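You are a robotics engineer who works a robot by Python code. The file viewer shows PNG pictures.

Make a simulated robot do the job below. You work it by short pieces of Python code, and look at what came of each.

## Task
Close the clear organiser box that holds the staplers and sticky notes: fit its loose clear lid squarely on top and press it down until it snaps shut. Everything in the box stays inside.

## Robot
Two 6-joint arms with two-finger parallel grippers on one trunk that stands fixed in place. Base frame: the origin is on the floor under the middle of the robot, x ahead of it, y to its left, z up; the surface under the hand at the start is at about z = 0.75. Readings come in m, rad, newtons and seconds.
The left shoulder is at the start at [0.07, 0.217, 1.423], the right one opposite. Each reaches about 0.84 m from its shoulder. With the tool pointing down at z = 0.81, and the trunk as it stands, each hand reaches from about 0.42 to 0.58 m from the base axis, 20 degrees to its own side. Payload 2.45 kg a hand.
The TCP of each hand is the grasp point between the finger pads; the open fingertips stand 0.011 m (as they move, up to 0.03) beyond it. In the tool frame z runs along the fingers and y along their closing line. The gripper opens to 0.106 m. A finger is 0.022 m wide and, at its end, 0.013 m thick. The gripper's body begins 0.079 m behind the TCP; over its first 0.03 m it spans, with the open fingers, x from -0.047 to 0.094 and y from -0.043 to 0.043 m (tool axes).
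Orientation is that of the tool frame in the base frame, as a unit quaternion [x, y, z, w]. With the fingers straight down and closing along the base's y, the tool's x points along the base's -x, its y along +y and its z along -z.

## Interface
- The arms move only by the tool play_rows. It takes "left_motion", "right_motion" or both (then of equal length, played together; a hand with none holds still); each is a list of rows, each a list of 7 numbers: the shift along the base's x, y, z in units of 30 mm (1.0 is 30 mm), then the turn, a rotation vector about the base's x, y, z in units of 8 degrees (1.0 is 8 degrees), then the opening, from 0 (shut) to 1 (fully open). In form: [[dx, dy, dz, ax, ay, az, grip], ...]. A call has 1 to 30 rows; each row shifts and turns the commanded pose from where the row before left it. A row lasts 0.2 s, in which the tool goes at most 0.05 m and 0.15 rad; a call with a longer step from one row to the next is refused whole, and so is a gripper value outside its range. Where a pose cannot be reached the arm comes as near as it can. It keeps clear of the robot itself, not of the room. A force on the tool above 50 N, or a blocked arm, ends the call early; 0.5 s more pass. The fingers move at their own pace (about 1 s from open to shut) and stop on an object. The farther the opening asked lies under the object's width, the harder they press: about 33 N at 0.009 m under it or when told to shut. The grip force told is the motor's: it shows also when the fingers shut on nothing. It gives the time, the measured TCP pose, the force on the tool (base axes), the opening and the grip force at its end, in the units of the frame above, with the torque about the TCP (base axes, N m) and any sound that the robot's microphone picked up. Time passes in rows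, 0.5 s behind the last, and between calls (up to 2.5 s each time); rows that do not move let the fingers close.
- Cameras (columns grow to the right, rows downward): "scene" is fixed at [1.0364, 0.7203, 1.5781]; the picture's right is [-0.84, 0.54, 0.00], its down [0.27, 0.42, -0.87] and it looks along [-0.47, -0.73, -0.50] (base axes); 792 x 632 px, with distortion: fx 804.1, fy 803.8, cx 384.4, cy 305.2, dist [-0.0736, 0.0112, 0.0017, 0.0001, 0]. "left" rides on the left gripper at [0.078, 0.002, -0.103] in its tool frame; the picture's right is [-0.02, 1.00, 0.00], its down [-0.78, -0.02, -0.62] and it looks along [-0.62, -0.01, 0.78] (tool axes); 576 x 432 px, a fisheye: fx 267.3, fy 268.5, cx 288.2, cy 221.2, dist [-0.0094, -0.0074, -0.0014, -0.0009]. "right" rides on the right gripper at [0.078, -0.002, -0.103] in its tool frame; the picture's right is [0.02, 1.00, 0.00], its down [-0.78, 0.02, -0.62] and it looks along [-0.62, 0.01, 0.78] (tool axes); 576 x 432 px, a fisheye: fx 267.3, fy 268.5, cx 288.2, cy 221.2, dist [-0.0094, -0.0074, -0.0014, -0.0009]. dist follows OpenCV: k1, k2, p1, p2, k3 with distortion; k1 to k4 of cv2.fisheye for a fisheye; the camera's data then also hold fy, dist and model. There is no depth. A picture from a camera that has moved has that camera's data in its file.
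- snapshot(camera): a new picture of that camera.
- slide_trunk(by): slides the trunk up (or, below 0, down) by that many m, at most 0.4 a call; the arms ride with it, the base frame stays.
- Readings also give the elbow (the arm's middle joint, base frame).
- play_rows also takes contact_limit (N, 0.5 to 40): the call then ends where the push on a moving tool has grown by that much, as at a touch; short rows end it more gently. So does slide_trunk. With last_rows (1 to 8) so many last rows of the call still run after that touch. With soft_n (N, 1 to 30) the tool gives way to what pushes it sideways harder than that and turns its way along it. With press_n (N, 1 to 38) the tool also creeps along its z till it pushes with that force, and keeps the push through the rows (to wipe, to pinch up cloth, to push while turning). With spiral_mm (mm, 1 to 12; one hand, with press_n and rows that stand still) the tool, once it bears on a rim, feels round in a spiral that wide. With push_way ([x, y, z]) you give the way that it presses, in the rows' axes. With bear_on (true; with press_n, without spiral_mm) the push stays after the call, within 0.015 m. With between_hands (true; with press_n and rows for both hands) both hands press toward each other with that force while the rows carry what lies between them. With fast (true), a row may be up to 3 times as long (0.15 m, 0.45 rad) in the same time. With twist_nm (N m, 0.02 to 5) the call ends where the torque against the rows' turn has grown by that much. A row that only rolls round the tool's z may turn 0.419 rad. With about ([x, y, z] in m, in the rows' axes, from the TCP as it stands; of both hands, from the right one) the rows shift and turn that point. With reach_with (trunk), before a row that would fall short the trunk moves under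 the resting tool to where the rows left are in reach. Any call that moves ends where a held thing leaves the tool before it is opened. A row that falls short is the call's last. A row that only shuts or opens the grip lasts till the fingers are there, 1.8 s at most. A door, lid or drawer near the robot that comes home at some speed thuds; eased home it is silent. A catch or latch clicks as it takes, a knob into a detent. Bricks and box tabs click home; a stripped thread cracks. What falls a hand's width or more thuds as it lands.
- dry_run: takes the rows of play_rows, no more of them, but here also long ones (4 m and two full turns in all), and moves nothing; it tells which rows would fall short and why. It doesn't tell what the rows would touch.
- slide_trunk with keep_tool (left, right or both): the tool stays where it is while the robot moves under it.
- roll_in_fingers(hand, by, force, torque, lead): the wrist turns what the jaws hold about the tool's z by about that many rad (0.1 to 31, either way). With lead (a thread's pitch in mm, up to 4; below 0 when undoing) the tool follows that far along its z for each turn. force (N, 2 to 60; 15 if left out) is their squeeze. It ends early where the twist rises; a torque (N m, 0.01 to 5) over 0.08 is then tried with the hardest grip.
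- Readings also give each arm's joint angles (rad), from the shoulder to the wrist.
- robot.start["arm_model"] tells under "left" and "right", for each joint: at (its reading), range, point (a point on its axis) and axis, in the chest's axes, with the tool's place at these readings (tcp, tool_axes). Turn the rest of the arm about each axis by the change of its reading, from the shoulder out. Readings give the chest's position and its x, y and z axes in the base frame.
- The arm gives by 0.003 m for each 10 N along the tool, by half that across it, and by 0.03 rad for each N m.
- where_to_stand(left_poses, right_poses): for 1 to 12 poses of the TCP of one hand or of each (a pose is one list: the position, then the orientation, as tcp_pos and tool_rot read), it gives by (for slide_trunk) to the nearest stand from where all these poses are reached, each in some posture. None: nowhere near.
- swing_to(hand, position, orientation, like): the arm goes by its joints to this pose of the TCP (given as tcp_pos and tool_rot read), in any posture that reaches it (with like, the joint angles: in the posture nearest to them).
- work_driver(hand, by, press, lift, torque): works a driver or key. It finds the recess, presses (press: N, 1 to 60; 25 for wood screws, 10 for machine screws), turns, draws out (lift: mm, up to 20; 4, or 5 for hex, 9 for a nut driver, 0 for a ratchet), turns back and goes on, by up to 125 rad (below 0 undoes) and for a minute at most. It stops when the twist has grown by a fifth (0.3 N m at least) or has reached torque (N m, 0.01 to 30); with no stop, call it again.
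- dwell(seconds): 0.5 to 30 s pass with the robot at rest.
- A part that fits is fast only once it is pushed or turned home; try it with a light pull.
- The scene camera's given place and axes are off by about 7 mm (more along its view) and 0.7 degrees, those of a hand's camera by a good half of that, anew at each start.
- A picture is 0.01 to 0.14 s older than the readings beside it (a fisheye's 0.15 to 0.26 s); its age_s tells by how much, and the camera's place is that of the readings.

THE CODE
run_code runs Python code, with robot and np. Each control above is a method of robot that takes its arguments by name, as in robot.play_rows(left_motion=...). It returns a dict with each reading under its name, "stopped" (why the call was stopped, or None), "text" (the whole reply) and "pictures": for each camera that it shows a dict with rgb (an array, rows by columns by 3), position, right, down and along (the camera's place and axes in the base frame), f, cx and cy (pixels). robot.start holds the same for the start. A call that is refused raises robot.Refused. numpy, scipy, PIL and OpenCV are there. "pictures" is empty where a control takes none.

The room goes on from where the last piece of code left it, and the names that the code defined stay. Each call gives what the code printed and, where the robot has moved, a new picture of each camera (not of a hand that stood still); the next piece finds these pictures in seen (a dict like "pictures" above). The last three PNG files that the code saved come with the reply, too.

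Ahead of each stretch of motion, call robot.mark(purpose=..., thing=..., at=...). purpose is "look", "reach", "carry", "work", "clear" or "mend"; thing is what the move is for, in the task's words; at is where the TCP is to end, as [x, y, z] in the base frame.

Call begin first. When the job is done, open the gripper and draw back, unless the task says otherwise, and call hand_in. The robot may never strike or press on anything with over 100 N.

Request:
begin()

```text
The code runs in /workdir/runs/start0.
clock: 0.0
left_tcp_pos: [0.531, 0.2164, 0.9629]
left_tool_rot: [0.0, 1.0, 0.0, -0.001]
left_wrist_force: [-0.7, -0.1, 0.0]
left_torque: [-0.01, -0.02, 0.0]
left_grip_width: 0.1061
left_grasp_force: 0.0
left_joint angles: [0.375, 0.002, 0.0, 1.363, 0.002, -1.737, 0.0]
left_elbow: [0.2066, 0.2188, 1.156]
right_tcp_pos: [0.3321, -0.4916, 0.9637]
right_tool_rot: [0.001, 1.0, -0.001, 0.001]
right_wrist_force: [0.4, 0.0, 0.8]
right_torque: [0.01, 0.01, 0.0]
right_grip_width: 0.106
right_grasp_force: 0.1
right_joint angles: [-0.642, 1.436, 0.0, 1.731, 1.319, -0.956, 0.197]
right_elbow: [0.0681, -0.5127, 1.3717]
trunk travel left (down, up): [-0.896, 0.044]
chest position: [0.0028, -0.002, 1.4231]
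chest axes: [[1.0, 0.0002, -0.0024], [-0.0002, 1.0, 0.0013], [0.0024, -0.0013, 1.0]]
at 0 s; pictures: scene, right, left
```

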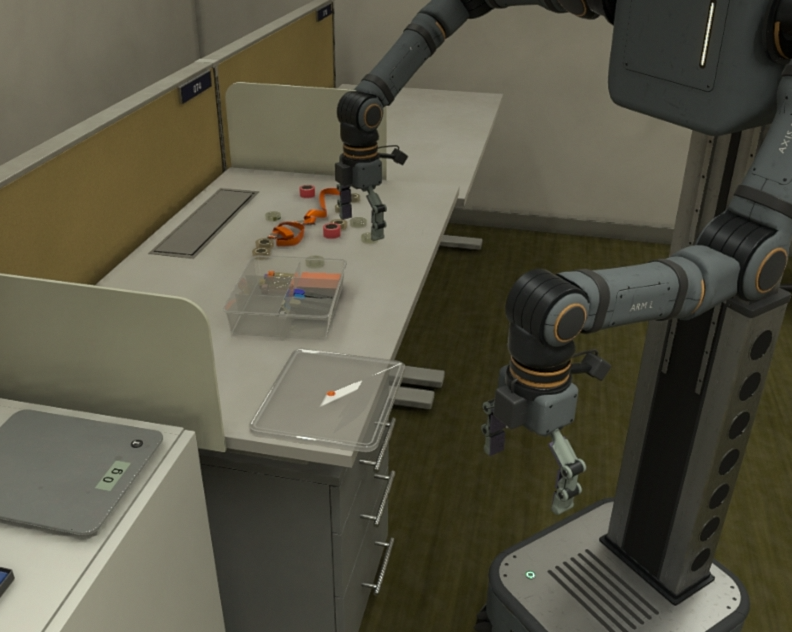

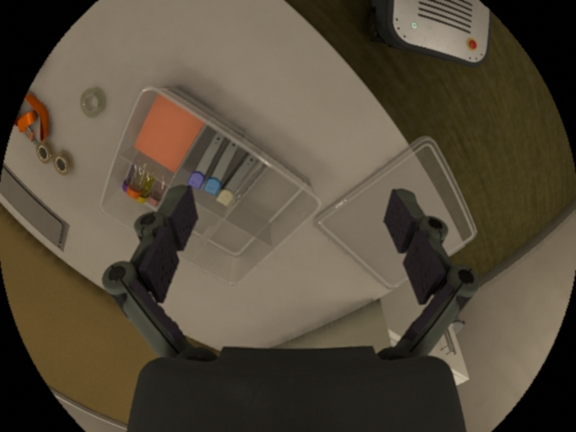

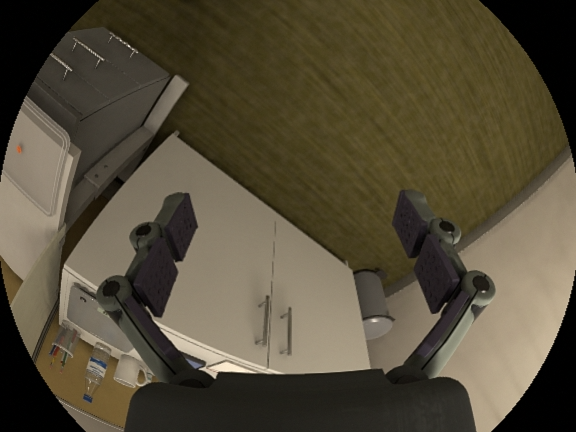

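```python
import cv2, json
from PIL import Image
S=robot.start
print({k:v for k,v in S.items() if k not in('pictures','text')})
for c,p in S['pictures'].items():
    print(c,{k:v for k,v in p.items() if k!='rgb'})
def crop(p,box,s,name):
    im=Image.fromarray(np.asarray(p['rgb']).astype(np.uint8)) if isinstance(p,dict) else Image.fromarray(p)
    im=im.crop(box); im=im.resize((int(im.width*s),int(im.height*s)),Image.BICUBIC); im.save(name)
crop(S['pictures']['scene'],(200,230,440,470),5,'a.png')
crop(S['pictures']['right'],(80,60,340,300),5,'b.png')
crop(S['pictures']['right'],(290,110,510,320),5,'c.png')
```

```text
{'stopped': None, 'clock': 0.0, 'left_tcp_pos': [0.531, 0.2164, 0.9629], 'left_tool_rot': [0.0, 1.0, 0.0, -0.001], 'left_wrist_force': [-0.7, -0.1, 0.0], 'left_torque': [-0.01, -0.02, 0.0], 'left_grip_width': 0.1061, 'left_grasp_force': 0.0, 'left_joint angles': [0.375, 0.002, 0.0, 1.363, 0.002, -1.737, 0.0], 'left_elbow': [0.2066, 0.2188, 1.156], 'right_tcp_pos': [0.3321, -0.4916, 0.9637], 'right_tool_rot': [0.001, 1.0, -0.001, 0.001], 'right_wrist_force': [0.4, 0.0, 0.8], 'right_torque': [0.01, 0.01, 0.0], 'right_grip_width': 0.106, 'right_grasp_force': 0.1, 'right_joint angles': [-0.642, 1.436, 0.0, 1.731, 1.319, -0.956, 0.197], 'right_elbow': [0.0681, -0.5127, 1.3717], 'trunk travel left (down, up)': [-0.896, 0.044], 'chest position': [0.0028, -0.002, 1.4231], 'chest axes': [[1.0, 0.0002, -0.0024], [-0.0002, 1.0, 0.0013], [0.0024, -0.0013, 1.0]], 'arm_model': {'left': {'at': [0.37472, 0.00157, 0.0, 1.36345, 0.00192, -1.73678, 0.00052], 'range': [[-1.15192, 2.96706], [-0.40143, 2.56563], [0.0, 0.0], [0.03491, 2.51327], [-2.86234, 2.86234], [-2.00713, 0.95993], [-3.00197, 3.00197]], 'point': [[0.0666, 0.1495, 0.0004], [0.0666, 0.2185, 0.0003], [0.0995, 0.2186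, -0.0827], [0.2037, 0.2187, -0.2655], [0.3104, 0.2187, -0.2772], [0.5265, 0.2188, -0.2402], [0.5267, 0.2187, -0.2952]], 'axis': [[0.0, -1.0, 0.0013], [0.9298, 0.0005, 0.3682], [0.0, 0.0, 0.0], [0.0006, -1.0, -0.0001], [-0.9856, -0.0005, -0.1689], [0.0002, -1.0, 0.0019], [-0.0036, 0.0019, 1.0]], 'slides': [False, False, False, False, False, False, False], 'tcp': [0.5272, 0.2184, -0.4572], 'tool_axes': [[-1.0, -0.0007, -0.0036], [-0.0007, 1.0, -0.0019], [0.0036, -0.0019, -1.0]]}, 'right': {'at': [-0.64315, 1.43571, 0.0, 1.73049, 1.31877, -0.95696, 0.19722], 'range': [[-1.15192, 2.96706], [-0.40143, 2.56563], [0.0, 0.0], [0.03491, 2.51327], [-2.86234, 2.86234], [-2.00713, 0.95993], [-3.00197, 3.00197]], 'point': [[0.0666, -0.1458, 0.0008], [0.0666, -0.2148, 0.0009], [0.0594, -0.3033, -0.0086], [0.0664, -0.5098, -0.0485], [0.1508, -0.5225, -0.1136], [0.3271, -0.4882, -0.2393], [0.3273, -0.4883, -0.2943]], 'axis': [[0.0, -1.0, 0.0013], [-0.8016, 0.0008, 0.5978], [0.0, 0.0, 0.0], [0.5924, -0.1336, 0.7945], [0.8042, 0.1568, -0.5733], [0.1941, -0.981, 0.004], [0.0041, -0.0033, -1.0]], 'slides': [False, False, False, False, False, False, False], 'tcp': [0.328, -0.4889, -0.4563], 'tool_axes': [[-1.0, 0.0018, -0.0041], [0.0018, 1.0, -0.0033], [0.0041, -0.0033, -1.0]]}}}
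scene {'position': array([1.0364, 0.7203, 1.5781]), 'right': array([-0.8432,  0.5376,  0.    ]), 'down': array([ 0.2671,  0.4188, -0.8679]), 'along': array([-0.4666, -0.7318, -0.4967]), 'f': 804.1, 'cx': 384.4, 'cy': 305.2, 'fy': 803.8, 'dist': array([-0.0736,  0.0112,  0.0017,  0.0001,  0.    ]), 'model': 'radial', 'age_s': 0.091}
right {'position': array([ 0.2546, -0.4925,  1.0683]), 'right': array([-0.0196,  0.9998, -0.0017]), 'down': array([0.784 , 0.0165, 0.6205]), 'along': array([ 0.6205,  0.0108, -0.7842]), 'f': 267.3, 'cx': 288.2, 'cy': 221.2, 'fy': 268.5, 'dist': array([-0.0094, -0.0074, -0.0014, -0.0009]), 'model': 'fisheye', 'age_s': 0.215}
left {'position': array([0.4524, 0.2177, 1.0663]), 'right': array([ 1.900e-02,  9.998e-01, -1.000e-04]), 'down': array([ 0.7835, -0.0148,  0.6212]), 'along': array([ 0.6211, -0.0118, -0.7836]), 'f': 267.3, 'cx': 288.2, 'cy': 221.2, 'fy': 268.5, 'dist': array([-0.0094, -0.0074, -0.0014, -0.0009]), 'model': 'fisheye', 'age_s': 0.216}
at 0 s; pictures: a.png, b.png, c.png
```

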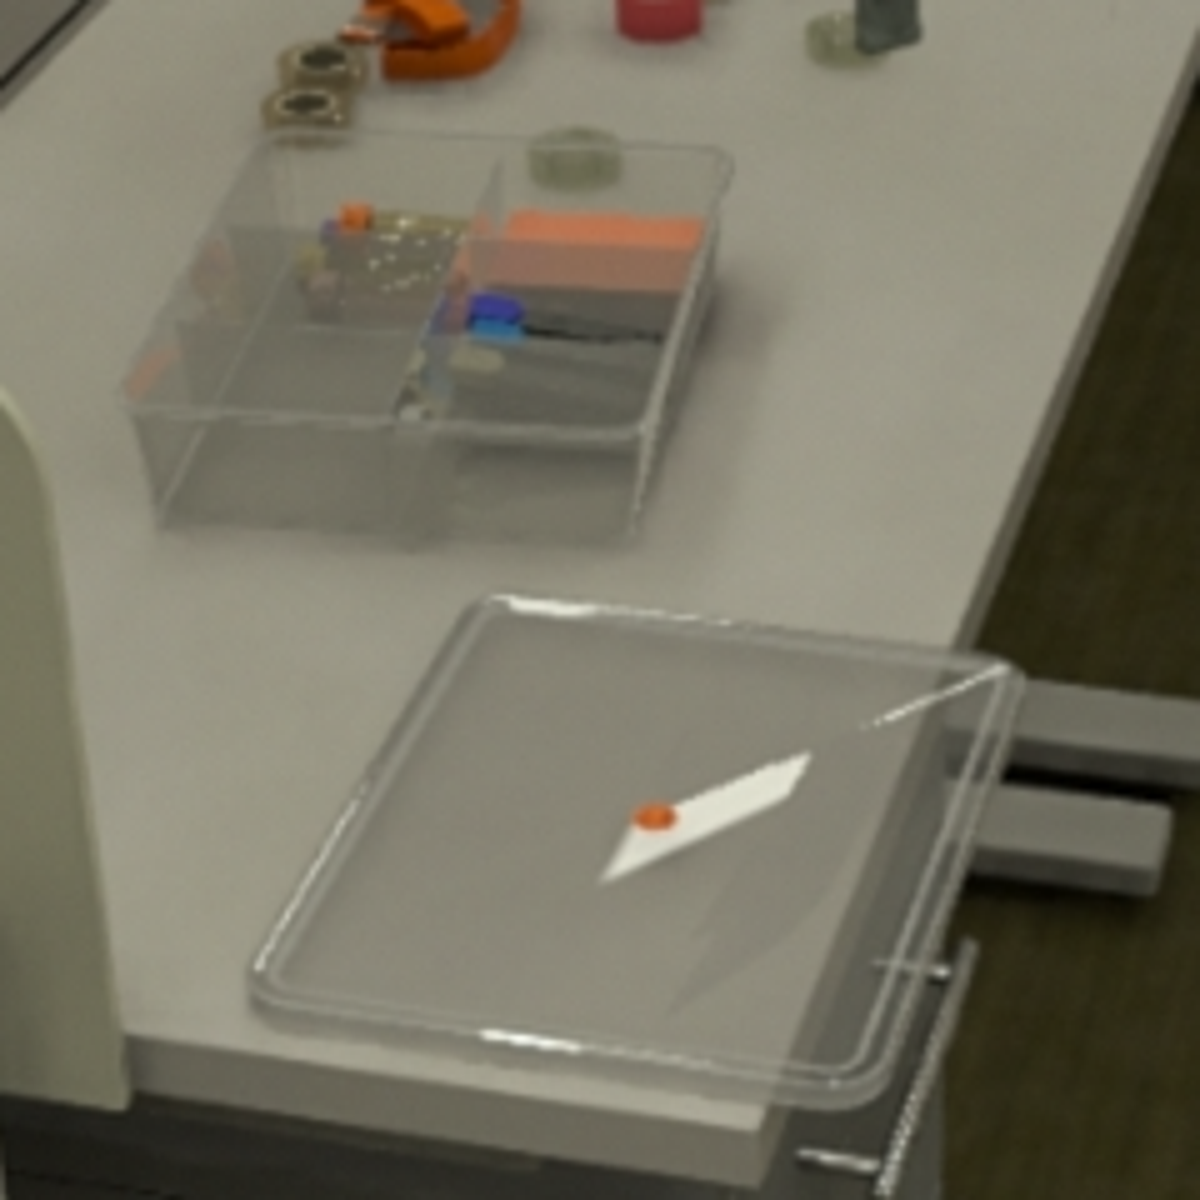

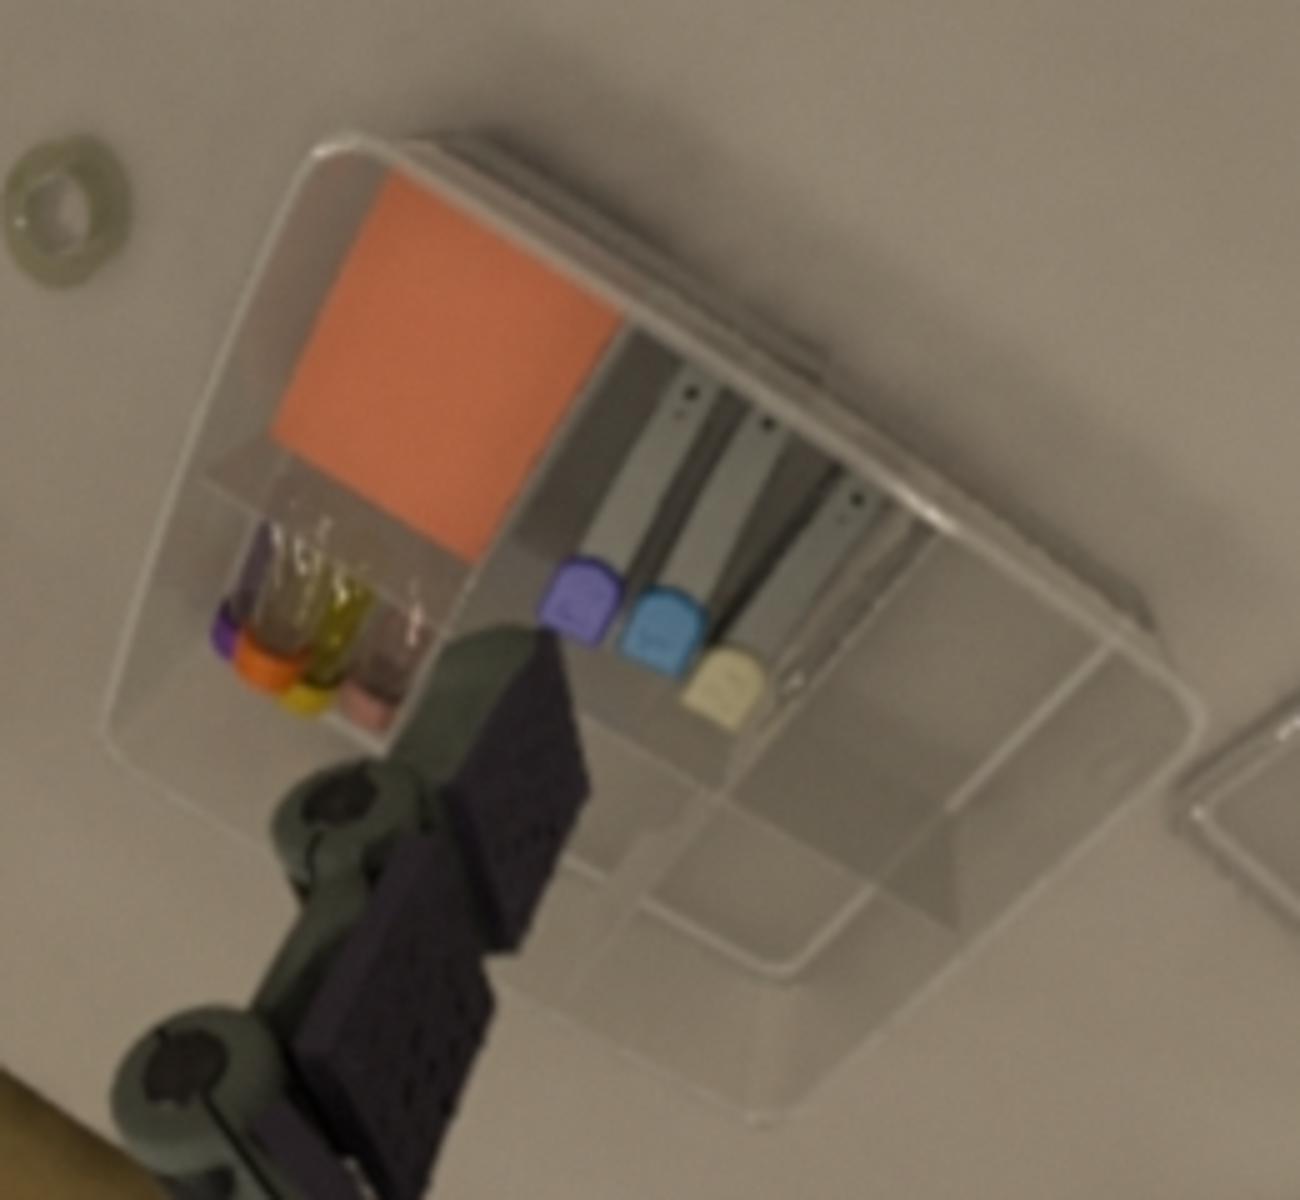

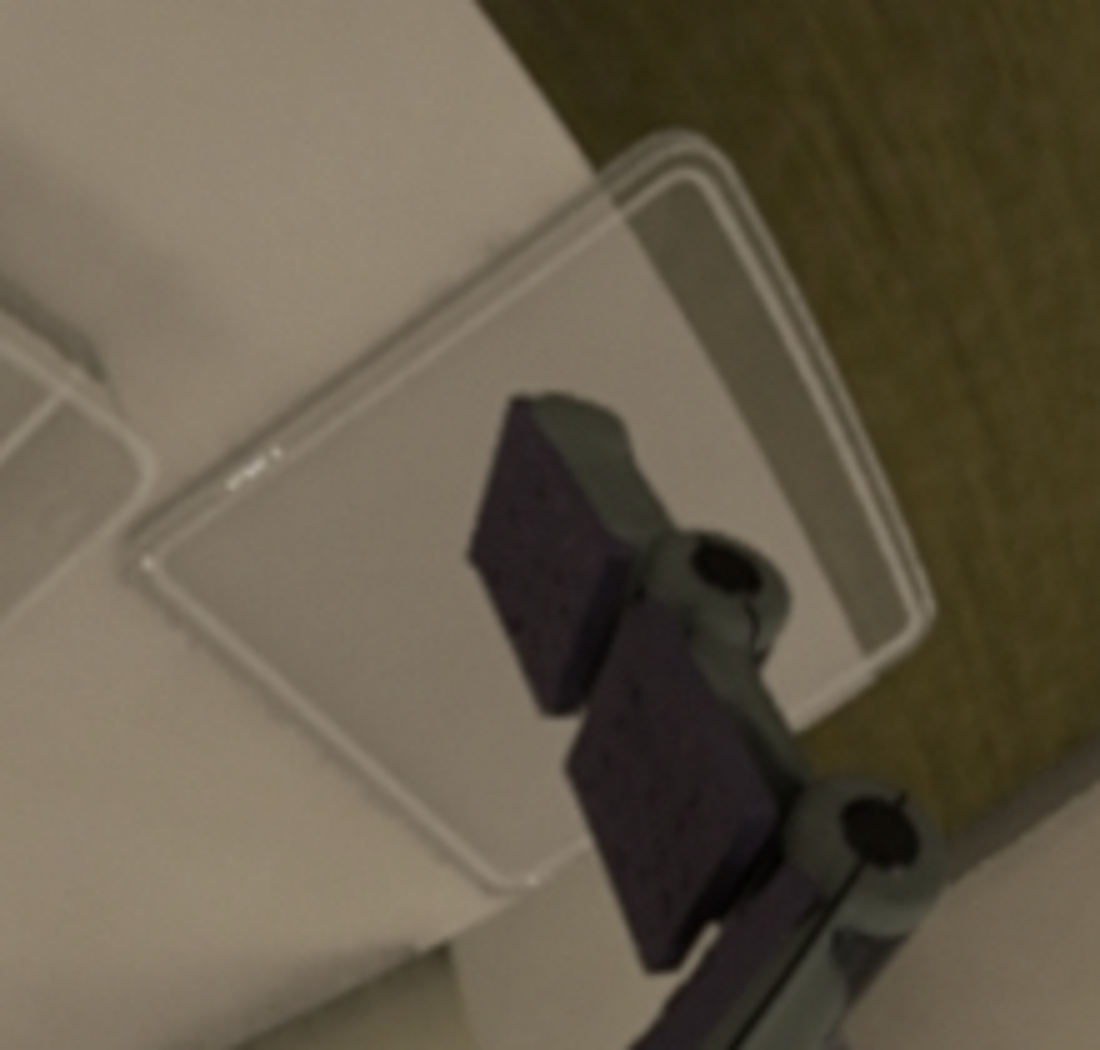

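```python
from scipy.spatial.transform import Rotation as R
from scipy.optimize import least_squares
def avg(cam,n=8):
    ps=[robot.snapshot(camera=cam)['pictures'][cam] for _ in range(n)]
    p=dict(ps[-1]); p['rgbf']=np.mean([np.asarray(q['rgb'],float) for q in ps],0); p['rgb']=np.clip(p['rgbf']+.5,0,255).astype(np.uint8)
    return p
P0={c:avg(c) for c in ('scene','right','left')}
def Kof(p): return np.array([[p['f'],0,p['cx']],[0,p['fy'],p['cy']],[0,0,1.]])
def Rof(p):
    M=np.array([p['right'],p['down'],p['along']],float).T
    u,s,v=np.linalg.svd(M); return u@v
def ray(p,uv):
    uv=np.array(uv,float).reshape(-1,1,2)
    if p['model']=='fisheye':
        x=(uv[:,0,0]-p['cx'])/p['f']; y=(uv[:,0,1]-p['cy'])/p['fy']; td=np.hypot(x,y); t=td.copy(); k=p['dist']
        for _ in range(20): t=td/(1+k[0]*t**2+k[1]*t**4+k[2]*t**6+k[3]*t**8)
        d=np.c_[np.sin(t)*x/td,np.sin(t)*y/td,np.cos(t)]
    else:
        n=cv2.undistortPoints(uv,Kof(p),np.array(p['dist'],float)).reshape(-1,2); d=np.c_[n,np.ones(len(n))]
    d=d@Rof(p).T
    return d/np.linalg.norm(d,axis=1,keepdims=True)
def proj(p,X):
    X=np.array(X,float).reshape(-1,3); c=(X-p['position'])@Rof(p)
    if p['model']=='fisheye':
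        r=np.hypot(c[:,0],c[:,1])+1e-12; t=np.arctan2(r,c[:,2]); k=p['dist']; td=t*(1+k[0]*t**2+k[1]*t**4+k[2]*t**6+k[3]*t**8)
        return np.c_[p['f']*td*c[:,0]/r+p['cx'],p['fy']*td*c[:,1]/r+p['cy']]
    return cv2.projectPoints(c,np.zeros(3),np.zeros(3),Kof(p),np.array(p['dist'],float))[0].reshape(-1,2)
def onz(p,uv,z):
    d=ray(p,uv); return p['position']+d*((z-p['position'][2])/d[:,2])[:,None]
def tri(obs):
    A=np.zeros((3,3));b=np.zeros(3)
    for p,uv in obs:
        d=ray(p,uv)[0];M=np.eye(3)-np.outer(d,d);A+=M;b+=M@p['position']
    X=np.linalg.solve(A,b)
    return X,[np.round(proj(p,X)[0]-np.array(uv),1) for p,uv in obs]
np.set_printoptions(precision=4,suppress=True,linewidth=150)
def un(box,s,uv): return (np.array(uv,float)+.5)/s-.5+np.array(box[:2])
sc,rc,lc=P0['scene'],P0['right'],P0['left']
A=lambda uv:un((200,230),5,uv);B=lambda uv:un((80,60),5,uv);C=lambda uv:un((290,110),5,uv)
print('box')
for a,b in [((728,153),(335,142)),((645,432),(1200,715)),((125,405),(765,1122)),((272,132),(105,742))]:
    print(tri([(sc,A(a)),(rc,B(b))]))
print('lid')
for a,b in [((492,600),(148,565)),((1005,668),(690,170)),((850,1075),(920,620)),((262,980),(505,888))]:
    print(tri([(sc,A(a)),(rc,C(b))]))
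print('tape',tri([(sc,A((575,158))),(rc,B((65,210)))]))
def enh(p,box,s,name,lo=None,hi=None):
    a=p.get('rgbf',np.asarray(p['rgb'],float))[box[1]:box[3],box[0]:box[2]].astype(np.float32)
    a=cv2.resize(a,None,fx=s,fy=s,interpolation=cv2.INTER_CUBIC)
    lo=np.percentile(a,1) if lo is None else lo; hi=np.percentile(a,99.5) if hi is None else hi
    a=np.clip((a-lo)/(hi-lo)*255,0,255).astype(np.uint8)
    if name: Image.fromarray(a).save(name)
    return a
enh(lc,(0,80,110,240),7,'a.png');enh(sc,(240,335,420,470),7,'b.png');enh(sc,(215,245,360,350),8,'c.png');
```

```text
box
(array([ 0.2828, -0.631 ,  0.8096]), [array([-3.3, -1.7]), array([ 4.9, -6.1])])
(array([ 0.4255, -0.4477,  0.8065]), [array([-3.8, -1.6]), array([ 4.2, -5.1])])
(array([ 0.5817, -0.5704,  0.8082]), [array([-1.9, -2.1]), array([ 2.1, -2.7])])
(array([ 0.4362, -0.7519,  0.8105]), [array([-1.2, -1.8]), array([ 2.1, -2.4])])
lid
(array([ 0.4954, -0.439 ,  0.759 ]), [array([-2.6, -1.3]), array([ 2.4, -2.9])])
(array([ 0.3594, -0.2987,  0.7556]), [array([-3.6,  0.1]), array([ 3.1, -3.3])])
(array([ 0.5234, -0.1339,  0.7534]), [array([-2. , -0.2]), array([ 1.1, -1.1])])
(array([ 0.6619, -0.2764,  0.7568]), [array([-2., -1.]), array([ 1.2, -1.4])])
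tape (array([ 0.2928, -0.7519,  0.7595]), [array([-2.4, -1.9]), array([ 3.3, -3.9])])
at 0 s; pictures: a.png, b.png, c.png
```

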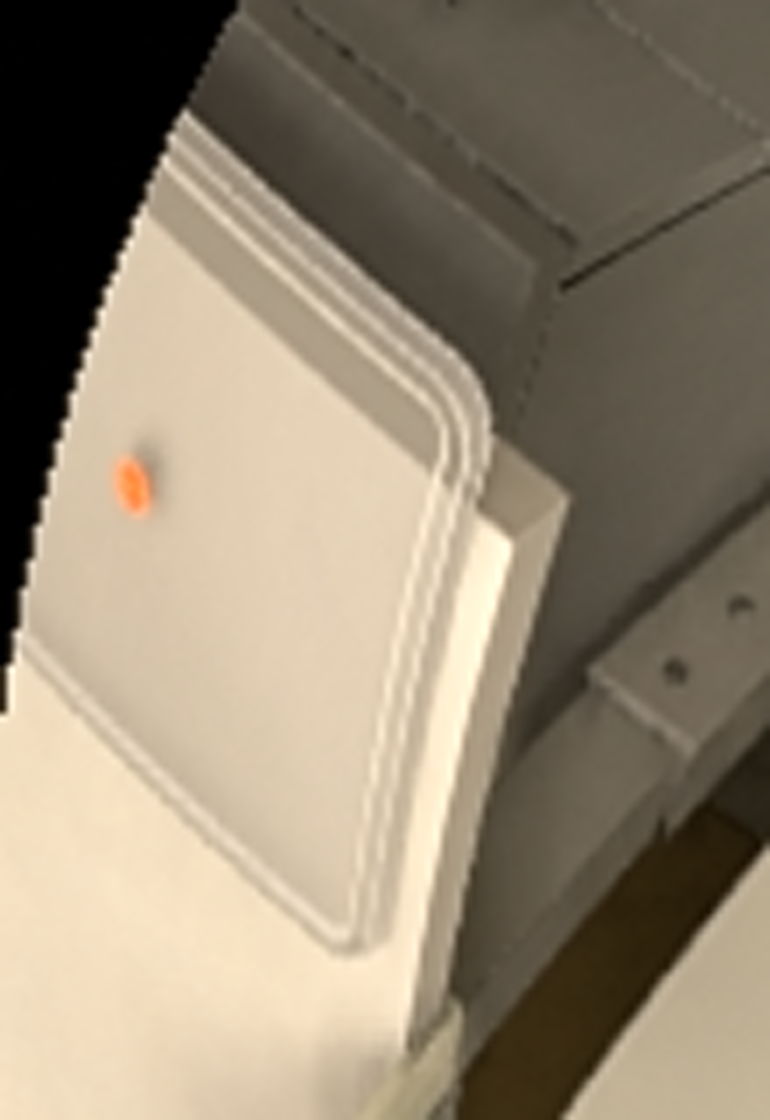

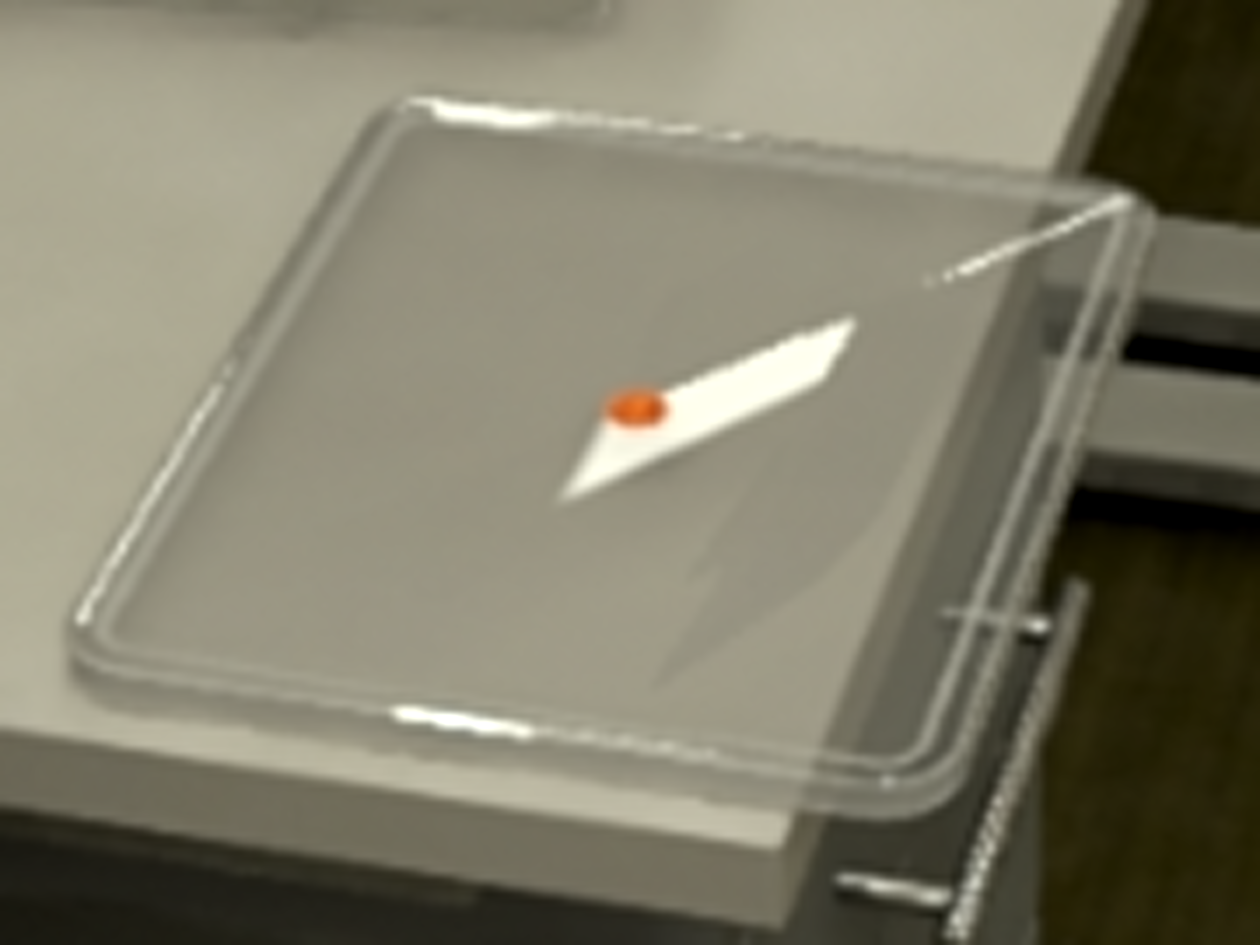

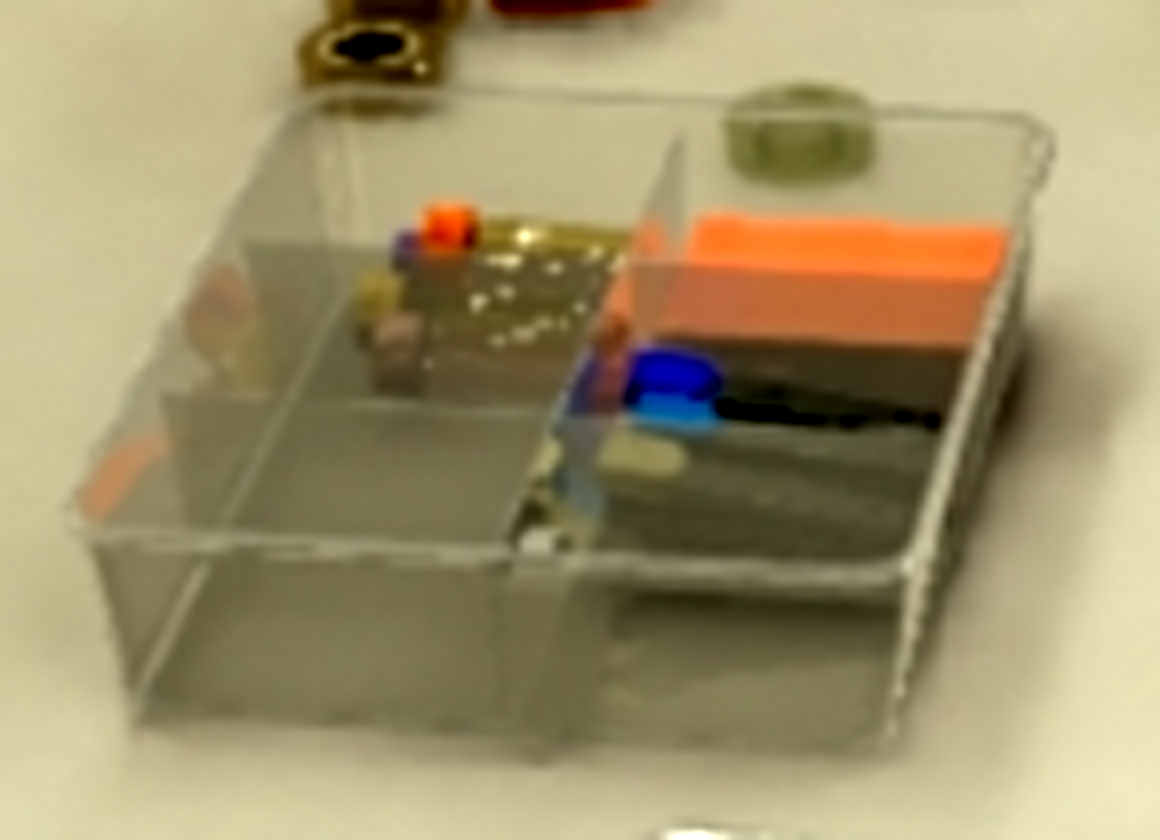

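```python
AM=S['arm_model']['right']
CH=np.array(S['chest position']); CA=np.array(S['chest axes']).T
def fk(q,dz=0,full=False):
    T=np.eye(4); pts=[]
    for i in range(7):
        ax=np.array(AM['axis'][i]); pt=np.array(AM['point'][i])
        pts.append(T[:3,:3]@pt+T[:3,3])
        if np.linalg.norm(ax)<.5: continue
        Rm=R.from_rotvec(ax/np.linalg.norm(ax)*(q[i]-AM['at'][i])).as_matrix()
        M=np.eye(4);M[:3,:3]=Rm;M[:3,3]=pt-Rm@pt;T=T@M
    p=T[:3,:3]@np.array(AM['tcp'])+T[:3,3]; Rt=T[:3,:3]@np.array(AM['tool_axes']).T
    o=CH+[0,0,dz]
    if full: return o+CA@p,CA@Rt,np.array([o+CA@x for x in pts])
    return o+CA@p,CA@Rt
print(fk(S['right_joint angles']))
idx=[0,1,3,4,5,6]; lo=np.array([AM['range'][i][0] for i in idx]); hi=np.array([AM['range'][i][1] for i in idx])
def q7(x): q=np.zeros(7);q[idx]=x;return q
def ik(p,Rm,dz,q0):
    def f(x):
        a,b=fk(q7(x),dz); return np.r_[a-p,0.3*R.from_matrix(b@Rm.T).as_rotvec()]
    r=least_squares(f,np.clip(np.array(q0)[idx],lo+1e-3,hi-1e-3),bounds=(lo,hi))
    return q7(r.x),np.linalg.norm(r.fun)
def allik(p,Rm,dz,n=14):
    rng=np.random.default_rng(0);out=[]
    for _ in range(n):
        q,e=ik(p,Rm,dz,q7(rng.uniform(lo,hi)))
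        if e<1e-3 and not any(np.abs(q-o).max()<.05 for o in out): out.append(q)
    return out
def side(yaw,pitch=0,opt='A'):
    y=np.radians(yaw);t=np.radians(pitch)
    z=np.array([np.cos(y)*np.cos(t),np.sin(y)*np.cos(t),-np.sin(t)])
    x=np.array([np.sin(y),-np.cos(y),0])*(1 if opt=='A' else -1)
    return np.c_[x,np.cross(z,x),z]
for dz in (-.1,-.2,-.3):
  for opt in 'AB':
    for nm,p,yaw in (('lid',[.441,-.216,.755],-45.5),('box',[.354,-.539,.83],-38)):
        print(dz,opt,nm,[ (np.round(q,2),np.round(fk(q,dz,True)[2][3],2)) for q in allik(np.array(p),side(yaw,0,opt),dz,8)])
```

```text
(array([ 0.3306, -0.49  ,  0.9658]), array([[-1.    ,  0.0009,  0.0038],
       [ 0.0009,  1.    , -0.0016],
       [-0.0038, -0.0016, -1.    ]]))
-0.1 A lid []
-0.1 A box [(array([-0.47,  0.45,  0.  ,  1.23,  1.19,  0.87, -2.  ]), array([-0.02, -0.35,  1.07])), (array([-0.47,  0.45,  0.  ,  1.23, -1.95, -0.87,  1.14]), array([-0.02, -0.35,  1.07]))]
-0.1 B lid []
-0.1 B box [(array([-0.47,  0.45,  0.  ,  1.23,  1.19,  0.87,  1.14]), array([-0.02, -0.35,  1.07])), (array([-0.47,  0.45,  0.  ,  1.23, -1.95, -0.87, -2.01]), array([-0.02, -0.35,  1.07]))]
-0.2 A lid [(array([-0.24, -0.37,  0.  ,  1.23, -2.36, -1.04,  0.65]), array([ 0.03, -0.11,  0.95]))]
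-0.2 A box [(array([-0.76,  0.74,  0.  ,  1.71, -1.46, -0.97,  0.82]), array([-0.06, -0.42,  1.04]))]
-0.2 B lid []
-0.2 B box [(array([-0.76,  0.74,  0.  ,  1.71, -1.46, -0.97, -2.32]), array([-0.06, -0.42,  1.04]))]
-0.3 A lid []
-0.3 A box []
-0.3 B lid []
-0.3 B box []
at 0 s; pictures: none, as the robot has not moved
```

```python
qg=np.array([-0.24,-0.37,0,1.23,-2.36,-1.04,0.65])
def marg(q): return min((q[idx]-lo).min(),(hi-q[idx]).min())
for nm,p,yaws in (('pre',[.415,-.19,.755],(-45.5,-40,-30,-20)),('lid',[.441,-.216,.755],(-45.5,-40,-30,-20)),('box',[.354,-.539,.82],(-38,-28,-13)),('boxback',[.315,-.51,.82],(-38,-28,-13))):
  for yaw in yaws:
    for dz in (-.08,-.12,-.16,-.2,-.24):
        q,e=ik(np.array(p),side(yaw),dz,qg)
        print(nm,yaw,dz,np.round(q,2),'err %.3f marg %.2f'%(e,marg(q)))
quat=lambda M:[float(v) for v in R.from_matrix(M).as_quat()]
print(robot.where_to_stand(right_poses=[[.415,-.19,.755]+quat(side(-45.5)),[.441,-.216,.755]+quat(side(-45.5)),[.354,-.539,.82]+quat(side(-38)),[.315,-.51,.82]+quat(side(-38))]))
print(robot.where_to_stand(right_poses=[[.415,-.19,.755]+quat(side(-35.5)),[.441,-.216,.755]+quat(side(-35.5)),[.354,-.539,.82]+quat(side(-28)),[.315,-.51,.82]+quat(side(-28))]))
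```

```text
pre -45.5 -0.08 [ 0.21 -0.29  0.    0.19 -2.32 -1.46  1.08] err 0.018 marg 0.12
pre -45.5 -0.12 [ 0.01 -0.32  0.    0.61 -2.37 -1.35  0.92] err 0.000 marg 0.08
pre -45.5 -0.16 [-0.18 -0.37  0.    0.99 -2.41 -1.19  0.78] err 0.000 marg 0.03
pre -45.5 -0.2 [-0.28 -0.4   0.    1.2  -2.45 -1.09  0.72] err 0.012 marg 0.00
pre -45.5 -0.24 [-0.34 -0.4   0.    1.35 -2.47 -1.01  0.69] err 0.034 marg 0.00
pre -40 -0.08 [ 0.19 -0.26  0.    0.19 -2.41 -1.43  1.12] err 0.012 marg 0.14
pre -40 -0.12 [-0.08 -0.3   0.    0.73 -2.46 -1.24  0.94] err 0.000 marg 0.10
pre -40 -0.16 [-0.25 -0.35  0.    1.07 -2.49 -1.1   0.82] err 0.000 marg 0.05
pre -40 -0.2 [-0.35 -0.4   0.    1.29 -2.52 -0.98  0.76] err 0.005 marg 0.00
pre -40 -0.24 [-0.41 -0.4   0.    1.44 -2.54 -0.9   0.74] err 0.026 marg 0.00
pre -30 -0.08 [ 0.16 -0.22  0.    0.19 -2.59 -1.38  1.2 ] err 0.001 marg 0.16
pre -30 -0.12 [-0.19 -0.26  0.    0.88 -2.62 -1.08  1.02] err 0.000 marg 0.14
pre -30 -0.16 [-0.33 -0.31  0.    1.17 -2.63 -0.94  0.94] err 0.000 marg 0.10
pre -30 -0.2 [-0.44 -0.36  0.    1.4  -2.66 -0.82  0.88] err 0.000 marg 0.04
pre -30 -0.24 [-0.52 -0.4   0.    1.57 -2.7  -0.72  0.86] err 0.009 marg 0.00
pre -20 -0.08 [-0.04 -0.17  0.    0.53 -2.78 -1.17  1.24] err 0.000 marg 0.09
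pre -20 -0.12 [-0.26 -0.2   0.    0.98 -2.78 -0.95  1.15] err 0.000 marg 0.08
pre -20 -0.16 [-0.39 -0.24  0.    1.25 -2.79 -0.81  1.1 ] err 0.000 marg 0.07
pre -20 -0.2 [-0.5  -0.28  0.    1.47 -2.82 -0.69  1.06] err 0.000 marg 0.04
pre -20 -0.24 [-0.58 -0.34  0.    1.66 -2.86 -0.58  1.05] err 0.001 marg 0.00
lid -45.5 -0.08 [ 0.26 -0.24  0.    0.19 -2.3  -1.4   1.08] err 0.020 marg 0.16
lid -45.5 -0.12 [ 0.07 -0.27  0.    0.58 -2.33 -1.3   0.92] err 0.000 marg 0.13
lid -45.5 -0.16 [-0.12 -0.31  0.    0.98 -2.35 -1.15  0.76] err 0.000 marg 0.09
lid -45.5 -0.2 [-0.24 -0.37  0.    1.23 -2.36 -1.04  0.65] err 0.000 marg 0.03
lid -45.5 -0.24 [-0.31 -0.4   0.    1.41 -2.38 -0.95  0.58] err 0.010 marg 0.00
lid -40 -0.08 [ 0.23 -0.22  0.    0.19 -2.4  -1.37  1.12] err 0.013 marg 0.16
lid -40 -0.12 [-0.02 -0.25  0.    0.71 -2.42 -1.2   0.94] err 0.000 marg 0.15
lid -40 -0.16 [-0.18 -0.29  0.    1.05 -2.42 -1.05  0.8 ] err 0.000 marg 0.11
lid -40 -0.2 [-0.29 -0.35  0.    1.29 -2.43 -0.94  0.7 ] err 0.000 marg 0.06
lid -40 -0.24 [-0.37 -0.4   0.    1.49 -2.44 -0.84  0.63] err 0.002 marg 0.00
lid -30 -0.08 [ 0.2  -0.18  0.    0.19 -2.57 -1.32  1.21] err 0.003 marg 0.16
lid -30 -0.12 [-0.13 -0.21  0.    0.86 -2.57 -1.04  1.02] err 0.000 marg 0.19
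lid -30 -0.16 [-0.27 -0.24  0.    1.16 -2.56 -0.9   0.92] err 0.000 marg 0.16
lid -30 -0.2 [-0.37 -0.29  0.    1.39 -2.55 -0.78  0.84] err 0.000 marg 0.11
lid -30 -0.24 [-0.45 -0.34  0.    1.58 -2.56 -0.67  0.76] err 0.000 marg 0.06
lid -20 -0.08 [ 0.03 -0.13  0.    0.47 -2.76 -1.14  1.27] err 0.000 marg 0.11
lid -20 -0.12 [-0.2  -0.15  0.    0.95 -2.74 -0.91  1.16] err 0.000 marg 0.12
lid -20 -0.16 [-0.33 -0.17  0.    1.23 -2.72 -0.77  1.09] err 0.000 marg 0.14
lid -20 -0.2 [-0.43 -0.21  0.    1.45 -2.71 -0.65  1.02] err 0.000 marg 0.16
lid -20 -0.24 [-0.5  -0.25  0.    1.64 -2.7  -0.54  0.96] err 0.000 marg 0.15
box -38 -0.08 [-0.36  0.4   0.    1.04 -2.1  -0.9   1.26] err 0.000 marg 0.77
box -38 -0.12 [-0.5   0.47  0.    1.29 -1.9  -0.86  1.1 ] err 0.000 marg 0.65
box -38 -0.16 [-0.62  0.57  0.    1.49 -1.7  -0.88  0.95] err 0.000 marg 0.54
box -38 -0.2 [-0.73  0.7   0.    1.67 -1.51 -0.95  0.84] err 0.000 marg 0.42
box -38 -0.24 [-0.85  0.89  0.    1.83 -1.3  -1.08  0.78] err 0.000 marg 0.30
box -28 -0.08 [-0.38  0.45  0.    0.97 -2.33 -0.89  1.5 ] err 0.000 marg 0.54
box -28 -0.12 [-0.53  0.54  0.    1.24 -2.12 -0.83  1.34] err 0.000 marg 0.62
box -28 -0.16 [-0.66  0.65  0.    1.45 -1.89 -0.83  1.19] err 0.000 marg 0.49
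box -28 -0.2 [-0.79  0.79  0.    1.63 -1.66 -0.9   1.07] err 0.000 marg 0.36
box -28 -0.24 [-0.96  1.03  0.    1.79 -1.41 -1.06  1.  ] err 0.000 marg 0.19
box -13 -0.08 [-0.33  0.52  0.    0.79 -2.71 -1.    1.86] err 0.000 marg 0.15
box -13 -0.12 [-0.52  0.62  0.    1.09 -2.5  -0.89  1.73] err 0.000 marg 0.36
box -13 -0.16 [-0.68  0.74  0.    1.32 -2.26 -0.85  1.6 ] err 0.000 marg 0.48
box -13 -0.2 [-0.84  0.9   0.    1.51 -1.99 -0.89  1.45] err 0.000 marg 0.31
box -13 -0.24 [-1.06  1.18  0.    1.67 -1.65 -1.07  1.34] err 0.000 marg 0.09
boxback -38 -0.08 [-0.49  0.36  0.    1.15 -2.09 -0.95  1.23] err 0.000 marg 0.66
boxback -38 -0.12 [-0.62  0.43  0.    1.39 -1.92 -0.93  1.08] err 0.000 marg 0.53
boxback -38 -0.16 [-0.73  0.52  0.    1.59 -1.75 -0.94  0.95] err 0.000 marg 0.42
boxback -38 -0.2 [-0.85  0.65  0.    1.76 -1.57 -1.01  0.85] err 0.000 marg 0.31
boxback -38 -0.24 [-0.97  0.84  0.    1.92 -1.38 -1.15  0.79] err 0.000 marg 0.18
boxback -28 -0.08 [-0.51  0.42  0.    1.1  -2.29 -0.94  1.44] err 0.000 marg 0.57
boxback -28 -0.12 [-0.65  0.5   0.    1.34 -2.11 -0.89  1.3 ] err 0.000 marg 0.50
boxback -28 -0.16 [-0.78  0.61  0.    1.54 -1.91 -0.9   1.16] err 0.000 marg 0.37
boxback -28 -0.2 [-0.92  0.76  0.    1.72 -1.7  -0.98  1.05] err 0.000 marg 0.24
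boxback -28 -0.24 [-1.08  0.99  0.    1.88 -1.46 -1.15  0.99] err 0.000 marg 0.07
boxback -13 -0.08 [-0.48  0.5   0.    0.95 -2.63 -1.01  1.77] err 0.000 marg 0.23
boxback -13 -0.12 [-0.66  0.59  0.    1.22 -2.44 -0.93  1.65] err 0.000 marg 0.42
boxback -13 -0.16 [-0.81  0.71  0.    1.43 -2.22 -0.91  1.51] err 0.000 marg 0.34
boxback -13 -0.2 [-0.97  0.89  0.    1.61 -1.96 -0.98  1.38] err 0.000 marg 0.18
boxback -13 -0.24 [-1.15  1.12  0.    1.75 -1.7  -1.14  1.28] err 0.005 marg 0.00
{'stopped': None, 'text': 'by: None', 'by': None, 'pictures': {}}
{'stopped': None, 'text': 'by: None', 'by': None, 'pictures': {}}
at 0 s; pictures: scene
```

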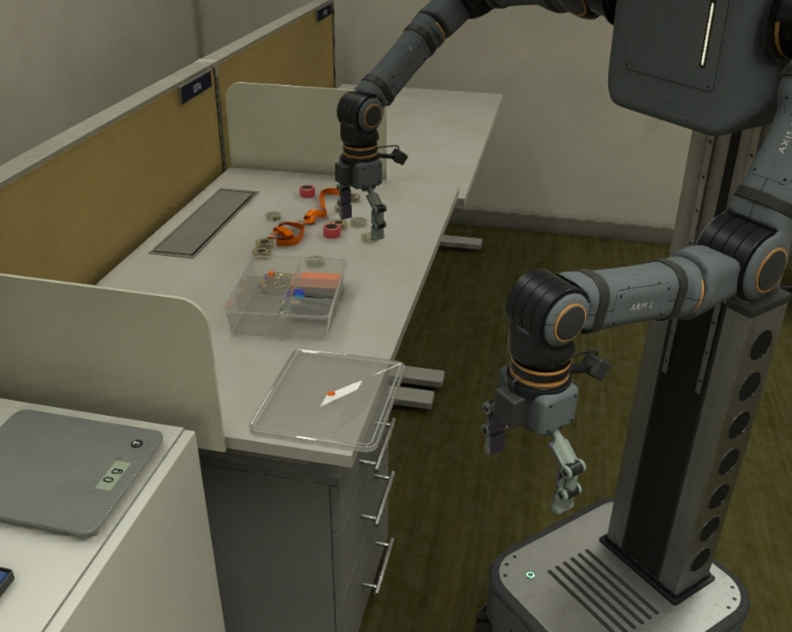

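```python
import time
t=time.time()
for nm,p,yaws in (('pre',[.415,-.19,.755],(-45,-30,-20,-10,0)),('lid',[.441,-.216,.755],(-45,-30,-20,-10,0)),('box',[.354,-.539,.82],(-38,-23,-13,-3,7))):
    for pitch in (0,15):
        print(nm,pitch,[(y,robot.where_to_stand(right_poses=[p+quat(side(y,pitch))])['by']) for y in yaws],round(time.time()-t))
for nm,p,yaws in (('lid',[.441,-.216,.755],(-45,-60,-75)),('box',[.354,-.539,.82],(-38,-53,-68))):
    for opt in 'AB':
        print('left',nm,opt,[(y,robot.where_to_stand(left_poses=[p+quat(side(y,0,opt))])['by']) for y in yaws],round(time.time()-t))
```

```text
pre 0 [(-45, None), (-30, None), (-20, None), (-10, -0.1), (0, -0.2)] 1
pre 15 [(-45, None), (-30, None), (-20, None), (-10, -0.1), (0, -0.2)] 2
lid 0 [(-45, None), (-30, None), (-20, None), (-10, -0.2), (0, -0.2)] 2
lid 15 [(-45, None), (-30, None), (-20, -0.1), (-10, -0.2), (0, -0.2)] 3
box 0 [(-38, -0.2), (-23, -0.2), (-13, -0.2), (-3, -0.2), (7, -0.2)] 4
box 15 [(-38, -0.1), (-23, -0.2), (-13, -0.1), (-3, -0.1), (7, -0.2)] 5
left lid A [(-45, None), (-60, None), (-75, None)] 5
left lid B [(-45, None), (-60, None), (-75, None)] 6
left box A [(-38, None), (-53, None), (-68, None)] 6
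left box B [(-38, None), (-53, None), (-68, None)] 6
at 0 s; pictures: scene
```

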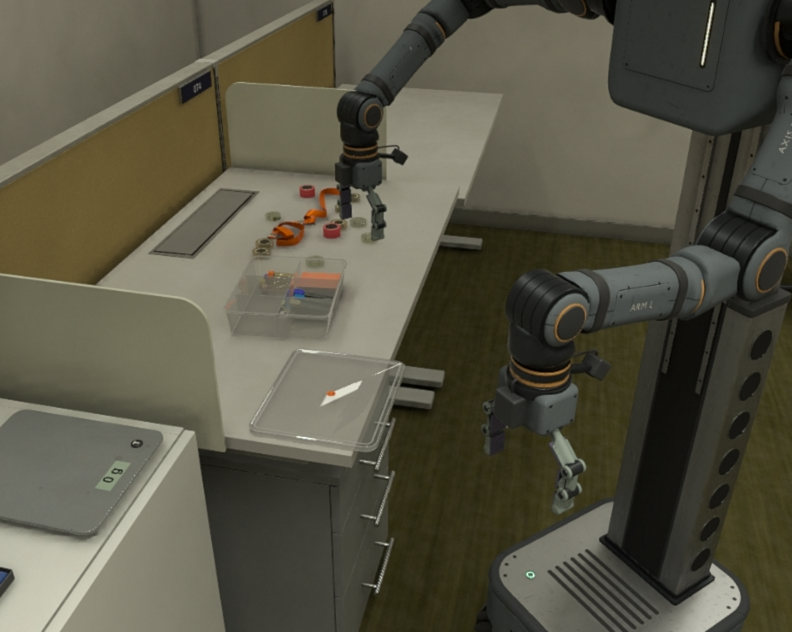

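```python
e_in=np.array([np.cos(np.radians(-45.5)),np.sin(np.radians(-45.5)),0]); e_r=np.array([e_in[1],-e_in[0],0])
b_in=np.array([np.cos(np.radians(-38)),np.sin(np.radians(-38)),0]); b_r=np.array([b_in[1],-b_in[0],0])
qB=np.array([-.45,-.1,0,1.45,.25,.6,1.2])
for s,yaws in ((0,(-15,-10,-5)),(.04,(-25,-20,-15,-10)),(.07,(-30,-25,-20,-15)),(.09,(-35,-30,-25,-20)),(.118,(-10,0))):
  for yaw in yaws:
    M=side(yaw,0,'B'); M2=side(yaw+7.5,5,'B')
    pl=np.array([.435,-.21,.755])+s*e_r-.017*M[:,2]; pp=pl-.035*M[:,2]
    pb=np.array([.35,-.536,.83])+s*b_r-.017*M2[:,2]; pbb=pb-.04*M2[:,2]
    by=robot.where_to_stand(right_poses=[list(map(float,pp))+quat(M),list(map(float,pl))+quat(M),list(map(float,pb))+quat(M2),list(map(float,pbb))+quat(M2)])['by']
    print(s,yaw,by,*[np.round(ik(p,m,-.19,qB)[0][idx],2) for p,m in((pp,M),(pl,M),(pb,M2),(pbb,M2))])
print('desk edge right cam',onz(rc,[C((475,0)),C((595,175)),C((625,220)),C((865,655)),(285,0)],.75))
print('desk edge scene',onz(sc,[A((757,1128)),A((945,645)),A((1195,30)),A((130,1035))],.75))
print('cabinet foot',onz(lc,[(175,133),(350,265)],0.05))
print('cab top corner',tri([(sc,(194,432)),(lc,(63,266))]))
print('dot',tri([(sc,un((240,335),7,(637,408))),(lc,un((0,80),7,(133,485)))]))
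print('desk corner',tri([(sc,un((240,335),7,(784,848))),(lc,un((0,80),7,(511,540)))]),tri([(sc,un((240,335),7,(784,925))),(lc,un((0,80),7,(570,493)))]))
```

```text
0 -15 None [-0.57 -0.22  1.49  0.22  0.7   1.22] [-0.48 -0.19  1.45  0.28  0.66  1.18] [-1.02  1.07  1.56  1.22  0.94  1.5 ] [-1.05  1.    1.56  1.16  0.96  1.5 ]
0 -10 -0.1 [-0.59 -0.16  1.51  0.14  0.67  1.33] [-0.5  -0.13  1.47  0.19  0.62  1.3 ] [-1.01  1.08  1.5   1.09  0.95  1.62] [-1.03  1.02  1.49  1.04  0.96  1.62]
0 -5 -0.1 [-0.6  -0.09  1.53  0.06  0.65  1.45] [-0.51 -0.08  1.48  0.09  0.6   1.43] [-0.97  1.08  1.43  0.93  0.96  1.75] [-1.    1.04  1.43  0.93  0.96  1.73]
0.04 -25 None [-0.6  -0.26  1.49  0.39  0.8   1.07] [-0.52 -0.22  1.47  0.48  0.76  1.02] [-1.02  1.02  1.56  1.39  0.96  1.38] [-1.03  0.94  1.56  1.32  0.96  1.39]
0.04 -20 -0.1 [-0.63 -0.21  1.52  0.33  0.76  1.16] [-0.55 -0.17  1.49  0.4   0.71  1.11] [-1.02  1.04  1.51  1.27  0.96  1.51] [-1.04  0.97  1.51  1.21  0.96  1.5 ]
0.04 -15 None [-0.65 -0.14  1.54  0.26  0.73  1.26] [-0.56 -0.11  1.51  0.32  0.67  1.22] [-1.    1.05  1.44  1.13  0.96  1.63] [-1.03  1.    1.45  1.1   0.96  1.61]
0.04 -10 None [-0.66 -0.08  1.55  0.2   0.7   1.36] [-0.58 -0.06  1.52  0.24  0.65  1.33] [-0.97  1.05  1.38  0.99  0.96  1.74] [-1.01  1.02  1.39  0.99  0.96  1.71]
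0.07 -30 None [-0.63 -0.27  1.5   0.48  0.86  1.02] [-0.56 -0.21  1.48  0.57  0.82  0.96] [-1.    0.99  1.52  1.44  0.96  1.38] [-1.02  0.92  1.53  1.38  0.96  1.37]
0.07 -25 -0.1 [-0.66 -0.21  1.53  0.42  0.81  1.1 ] [-0.58 -0.16  1.51  0.51  0.77  1.05] [-1.    1.01  1.47  1.32  0.96  1.49] [-1.03  0.95  1.48  1.28  0.96  1.48]
0.07 -20 -0.1 [-0.68 -0.15  1.55  0.36  0.78  1.19] [-0.6  -0.11  1.53  0.44  0.73  1.14] [-0.99  1.02  1.41  1.2   0.96  1.61] [-1.03  0.98  1.42  1.17  0.96  1.59]
0.07 -15 -0.1 [-0.7  -0.08  1.56  0.31  0.75  1.28] [-0.62 -0.05  1.54  0.36  0.7   1.24] [-0.98  1.03  1.35  1.07  0.96  1.71] [-1.02  1.    1.37  1.07  0.96  1.69]
0.09 -35 None [-0.63 -0.28  1.5   0.55  0.91  0.96] [-0.56 -0.22  1.49  0.65  0.87  0.91] [-0.98  0.96  1.5   1.51  0.96  1.34] [-1.01  0.9   1.52  1.45  0.96  1.33]
0.09 -30 -0.1 [-0.67 -0.23  1.52  0.5   0.86  1.04] [-0.59 -0.18  1.51  0.59  0.82  0.98] [-0.99  0.99  1.46  1.4   0.96  1.45] [-1.02  0.93  1.47  1.35  0.96  1.44]
0.09 -25 -0.1 [-0.7  -0.17  1.55  0.45  0.82  1.12] [-0.62 -0.13  1.53  0.53  0.78  1.07] [-0.99  1.01  1.41  1.28  0.96  1.56] [-1.03  0.96  1.42  1.25  0.96  1.55]
0.09 -20 -0.1 [-0.72 -0.11  1.56  0.39  0.79  1.2 ] [-0.64 -0.07  1.54  0.46  0.74  1.16] [-0.98  1.02  1.35  1.16  0.96  1.67] [-1.02  0.98  1.36  1.15  0.96  1.65]
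0.118 -10 -0.2 [-0.79  0.09  1.58  0.33  0.8   1.4 ] [-0.71  0.11  1.56  0.37  0.74  1.38] [-0.94  1.05  1.19  0.91  0.96  1.91] [-0.99  1.04  1.2   0.94  0.96  1.88]
0.118 0 -0.2 [-0.8   0.23  1.55  0.23  0.82  1.58] [-0.72  0.23  1.54  0.22  0.75  1.58] [-0.91  1.08  1.14  0.74  0.96  2.03] [-0.97  1.08  1.15  0.78  0.96  2.  ]
desk edge right cam [[ 0.328  -0.3719  0.75  ]
 [ 0.372  -0.3284  0.75  ]
 [ 0.3842 -0.3158  0.75  ]
 [ 0.5467 -0.1519  0.75  ]
 [ 0.2022 -0.4975  0.75  ]]
desk edge scene [[ 0.5569 -0.1291  0.75  ]
 [ 0.3593 -0.3271  0.75  ]
 [-0.0377 -0.7177  0.75  ]
 [ 0.7053 -0.2771  0.75  ]]
cabinet foot [[ 0.78   -0.2626  0.05  ]
 [ 1.5848  0.5519  0.05  ]]
cab top corner (array([ 0.7633, -0.2484,  0.8084]), [array([-0.2, -2.4]), array([ 1.4, -0.7])])
dot (array([ 0.5132, -0.2715,  0.7673]), [array([-0. , -0.7]), array([ 0.5, -0.2])])
desk corner (array([ 0.56  , -0.1233,  0.7577]), [array([-0.5, -1.5]), array([ 1.3, -0.6])]) (array([ 0.56  , -0.1239,  0.7338]), [array([-0.4, -1. ]), array([ 0.8, -0.4])])
at 0 s; pictures: scene
```

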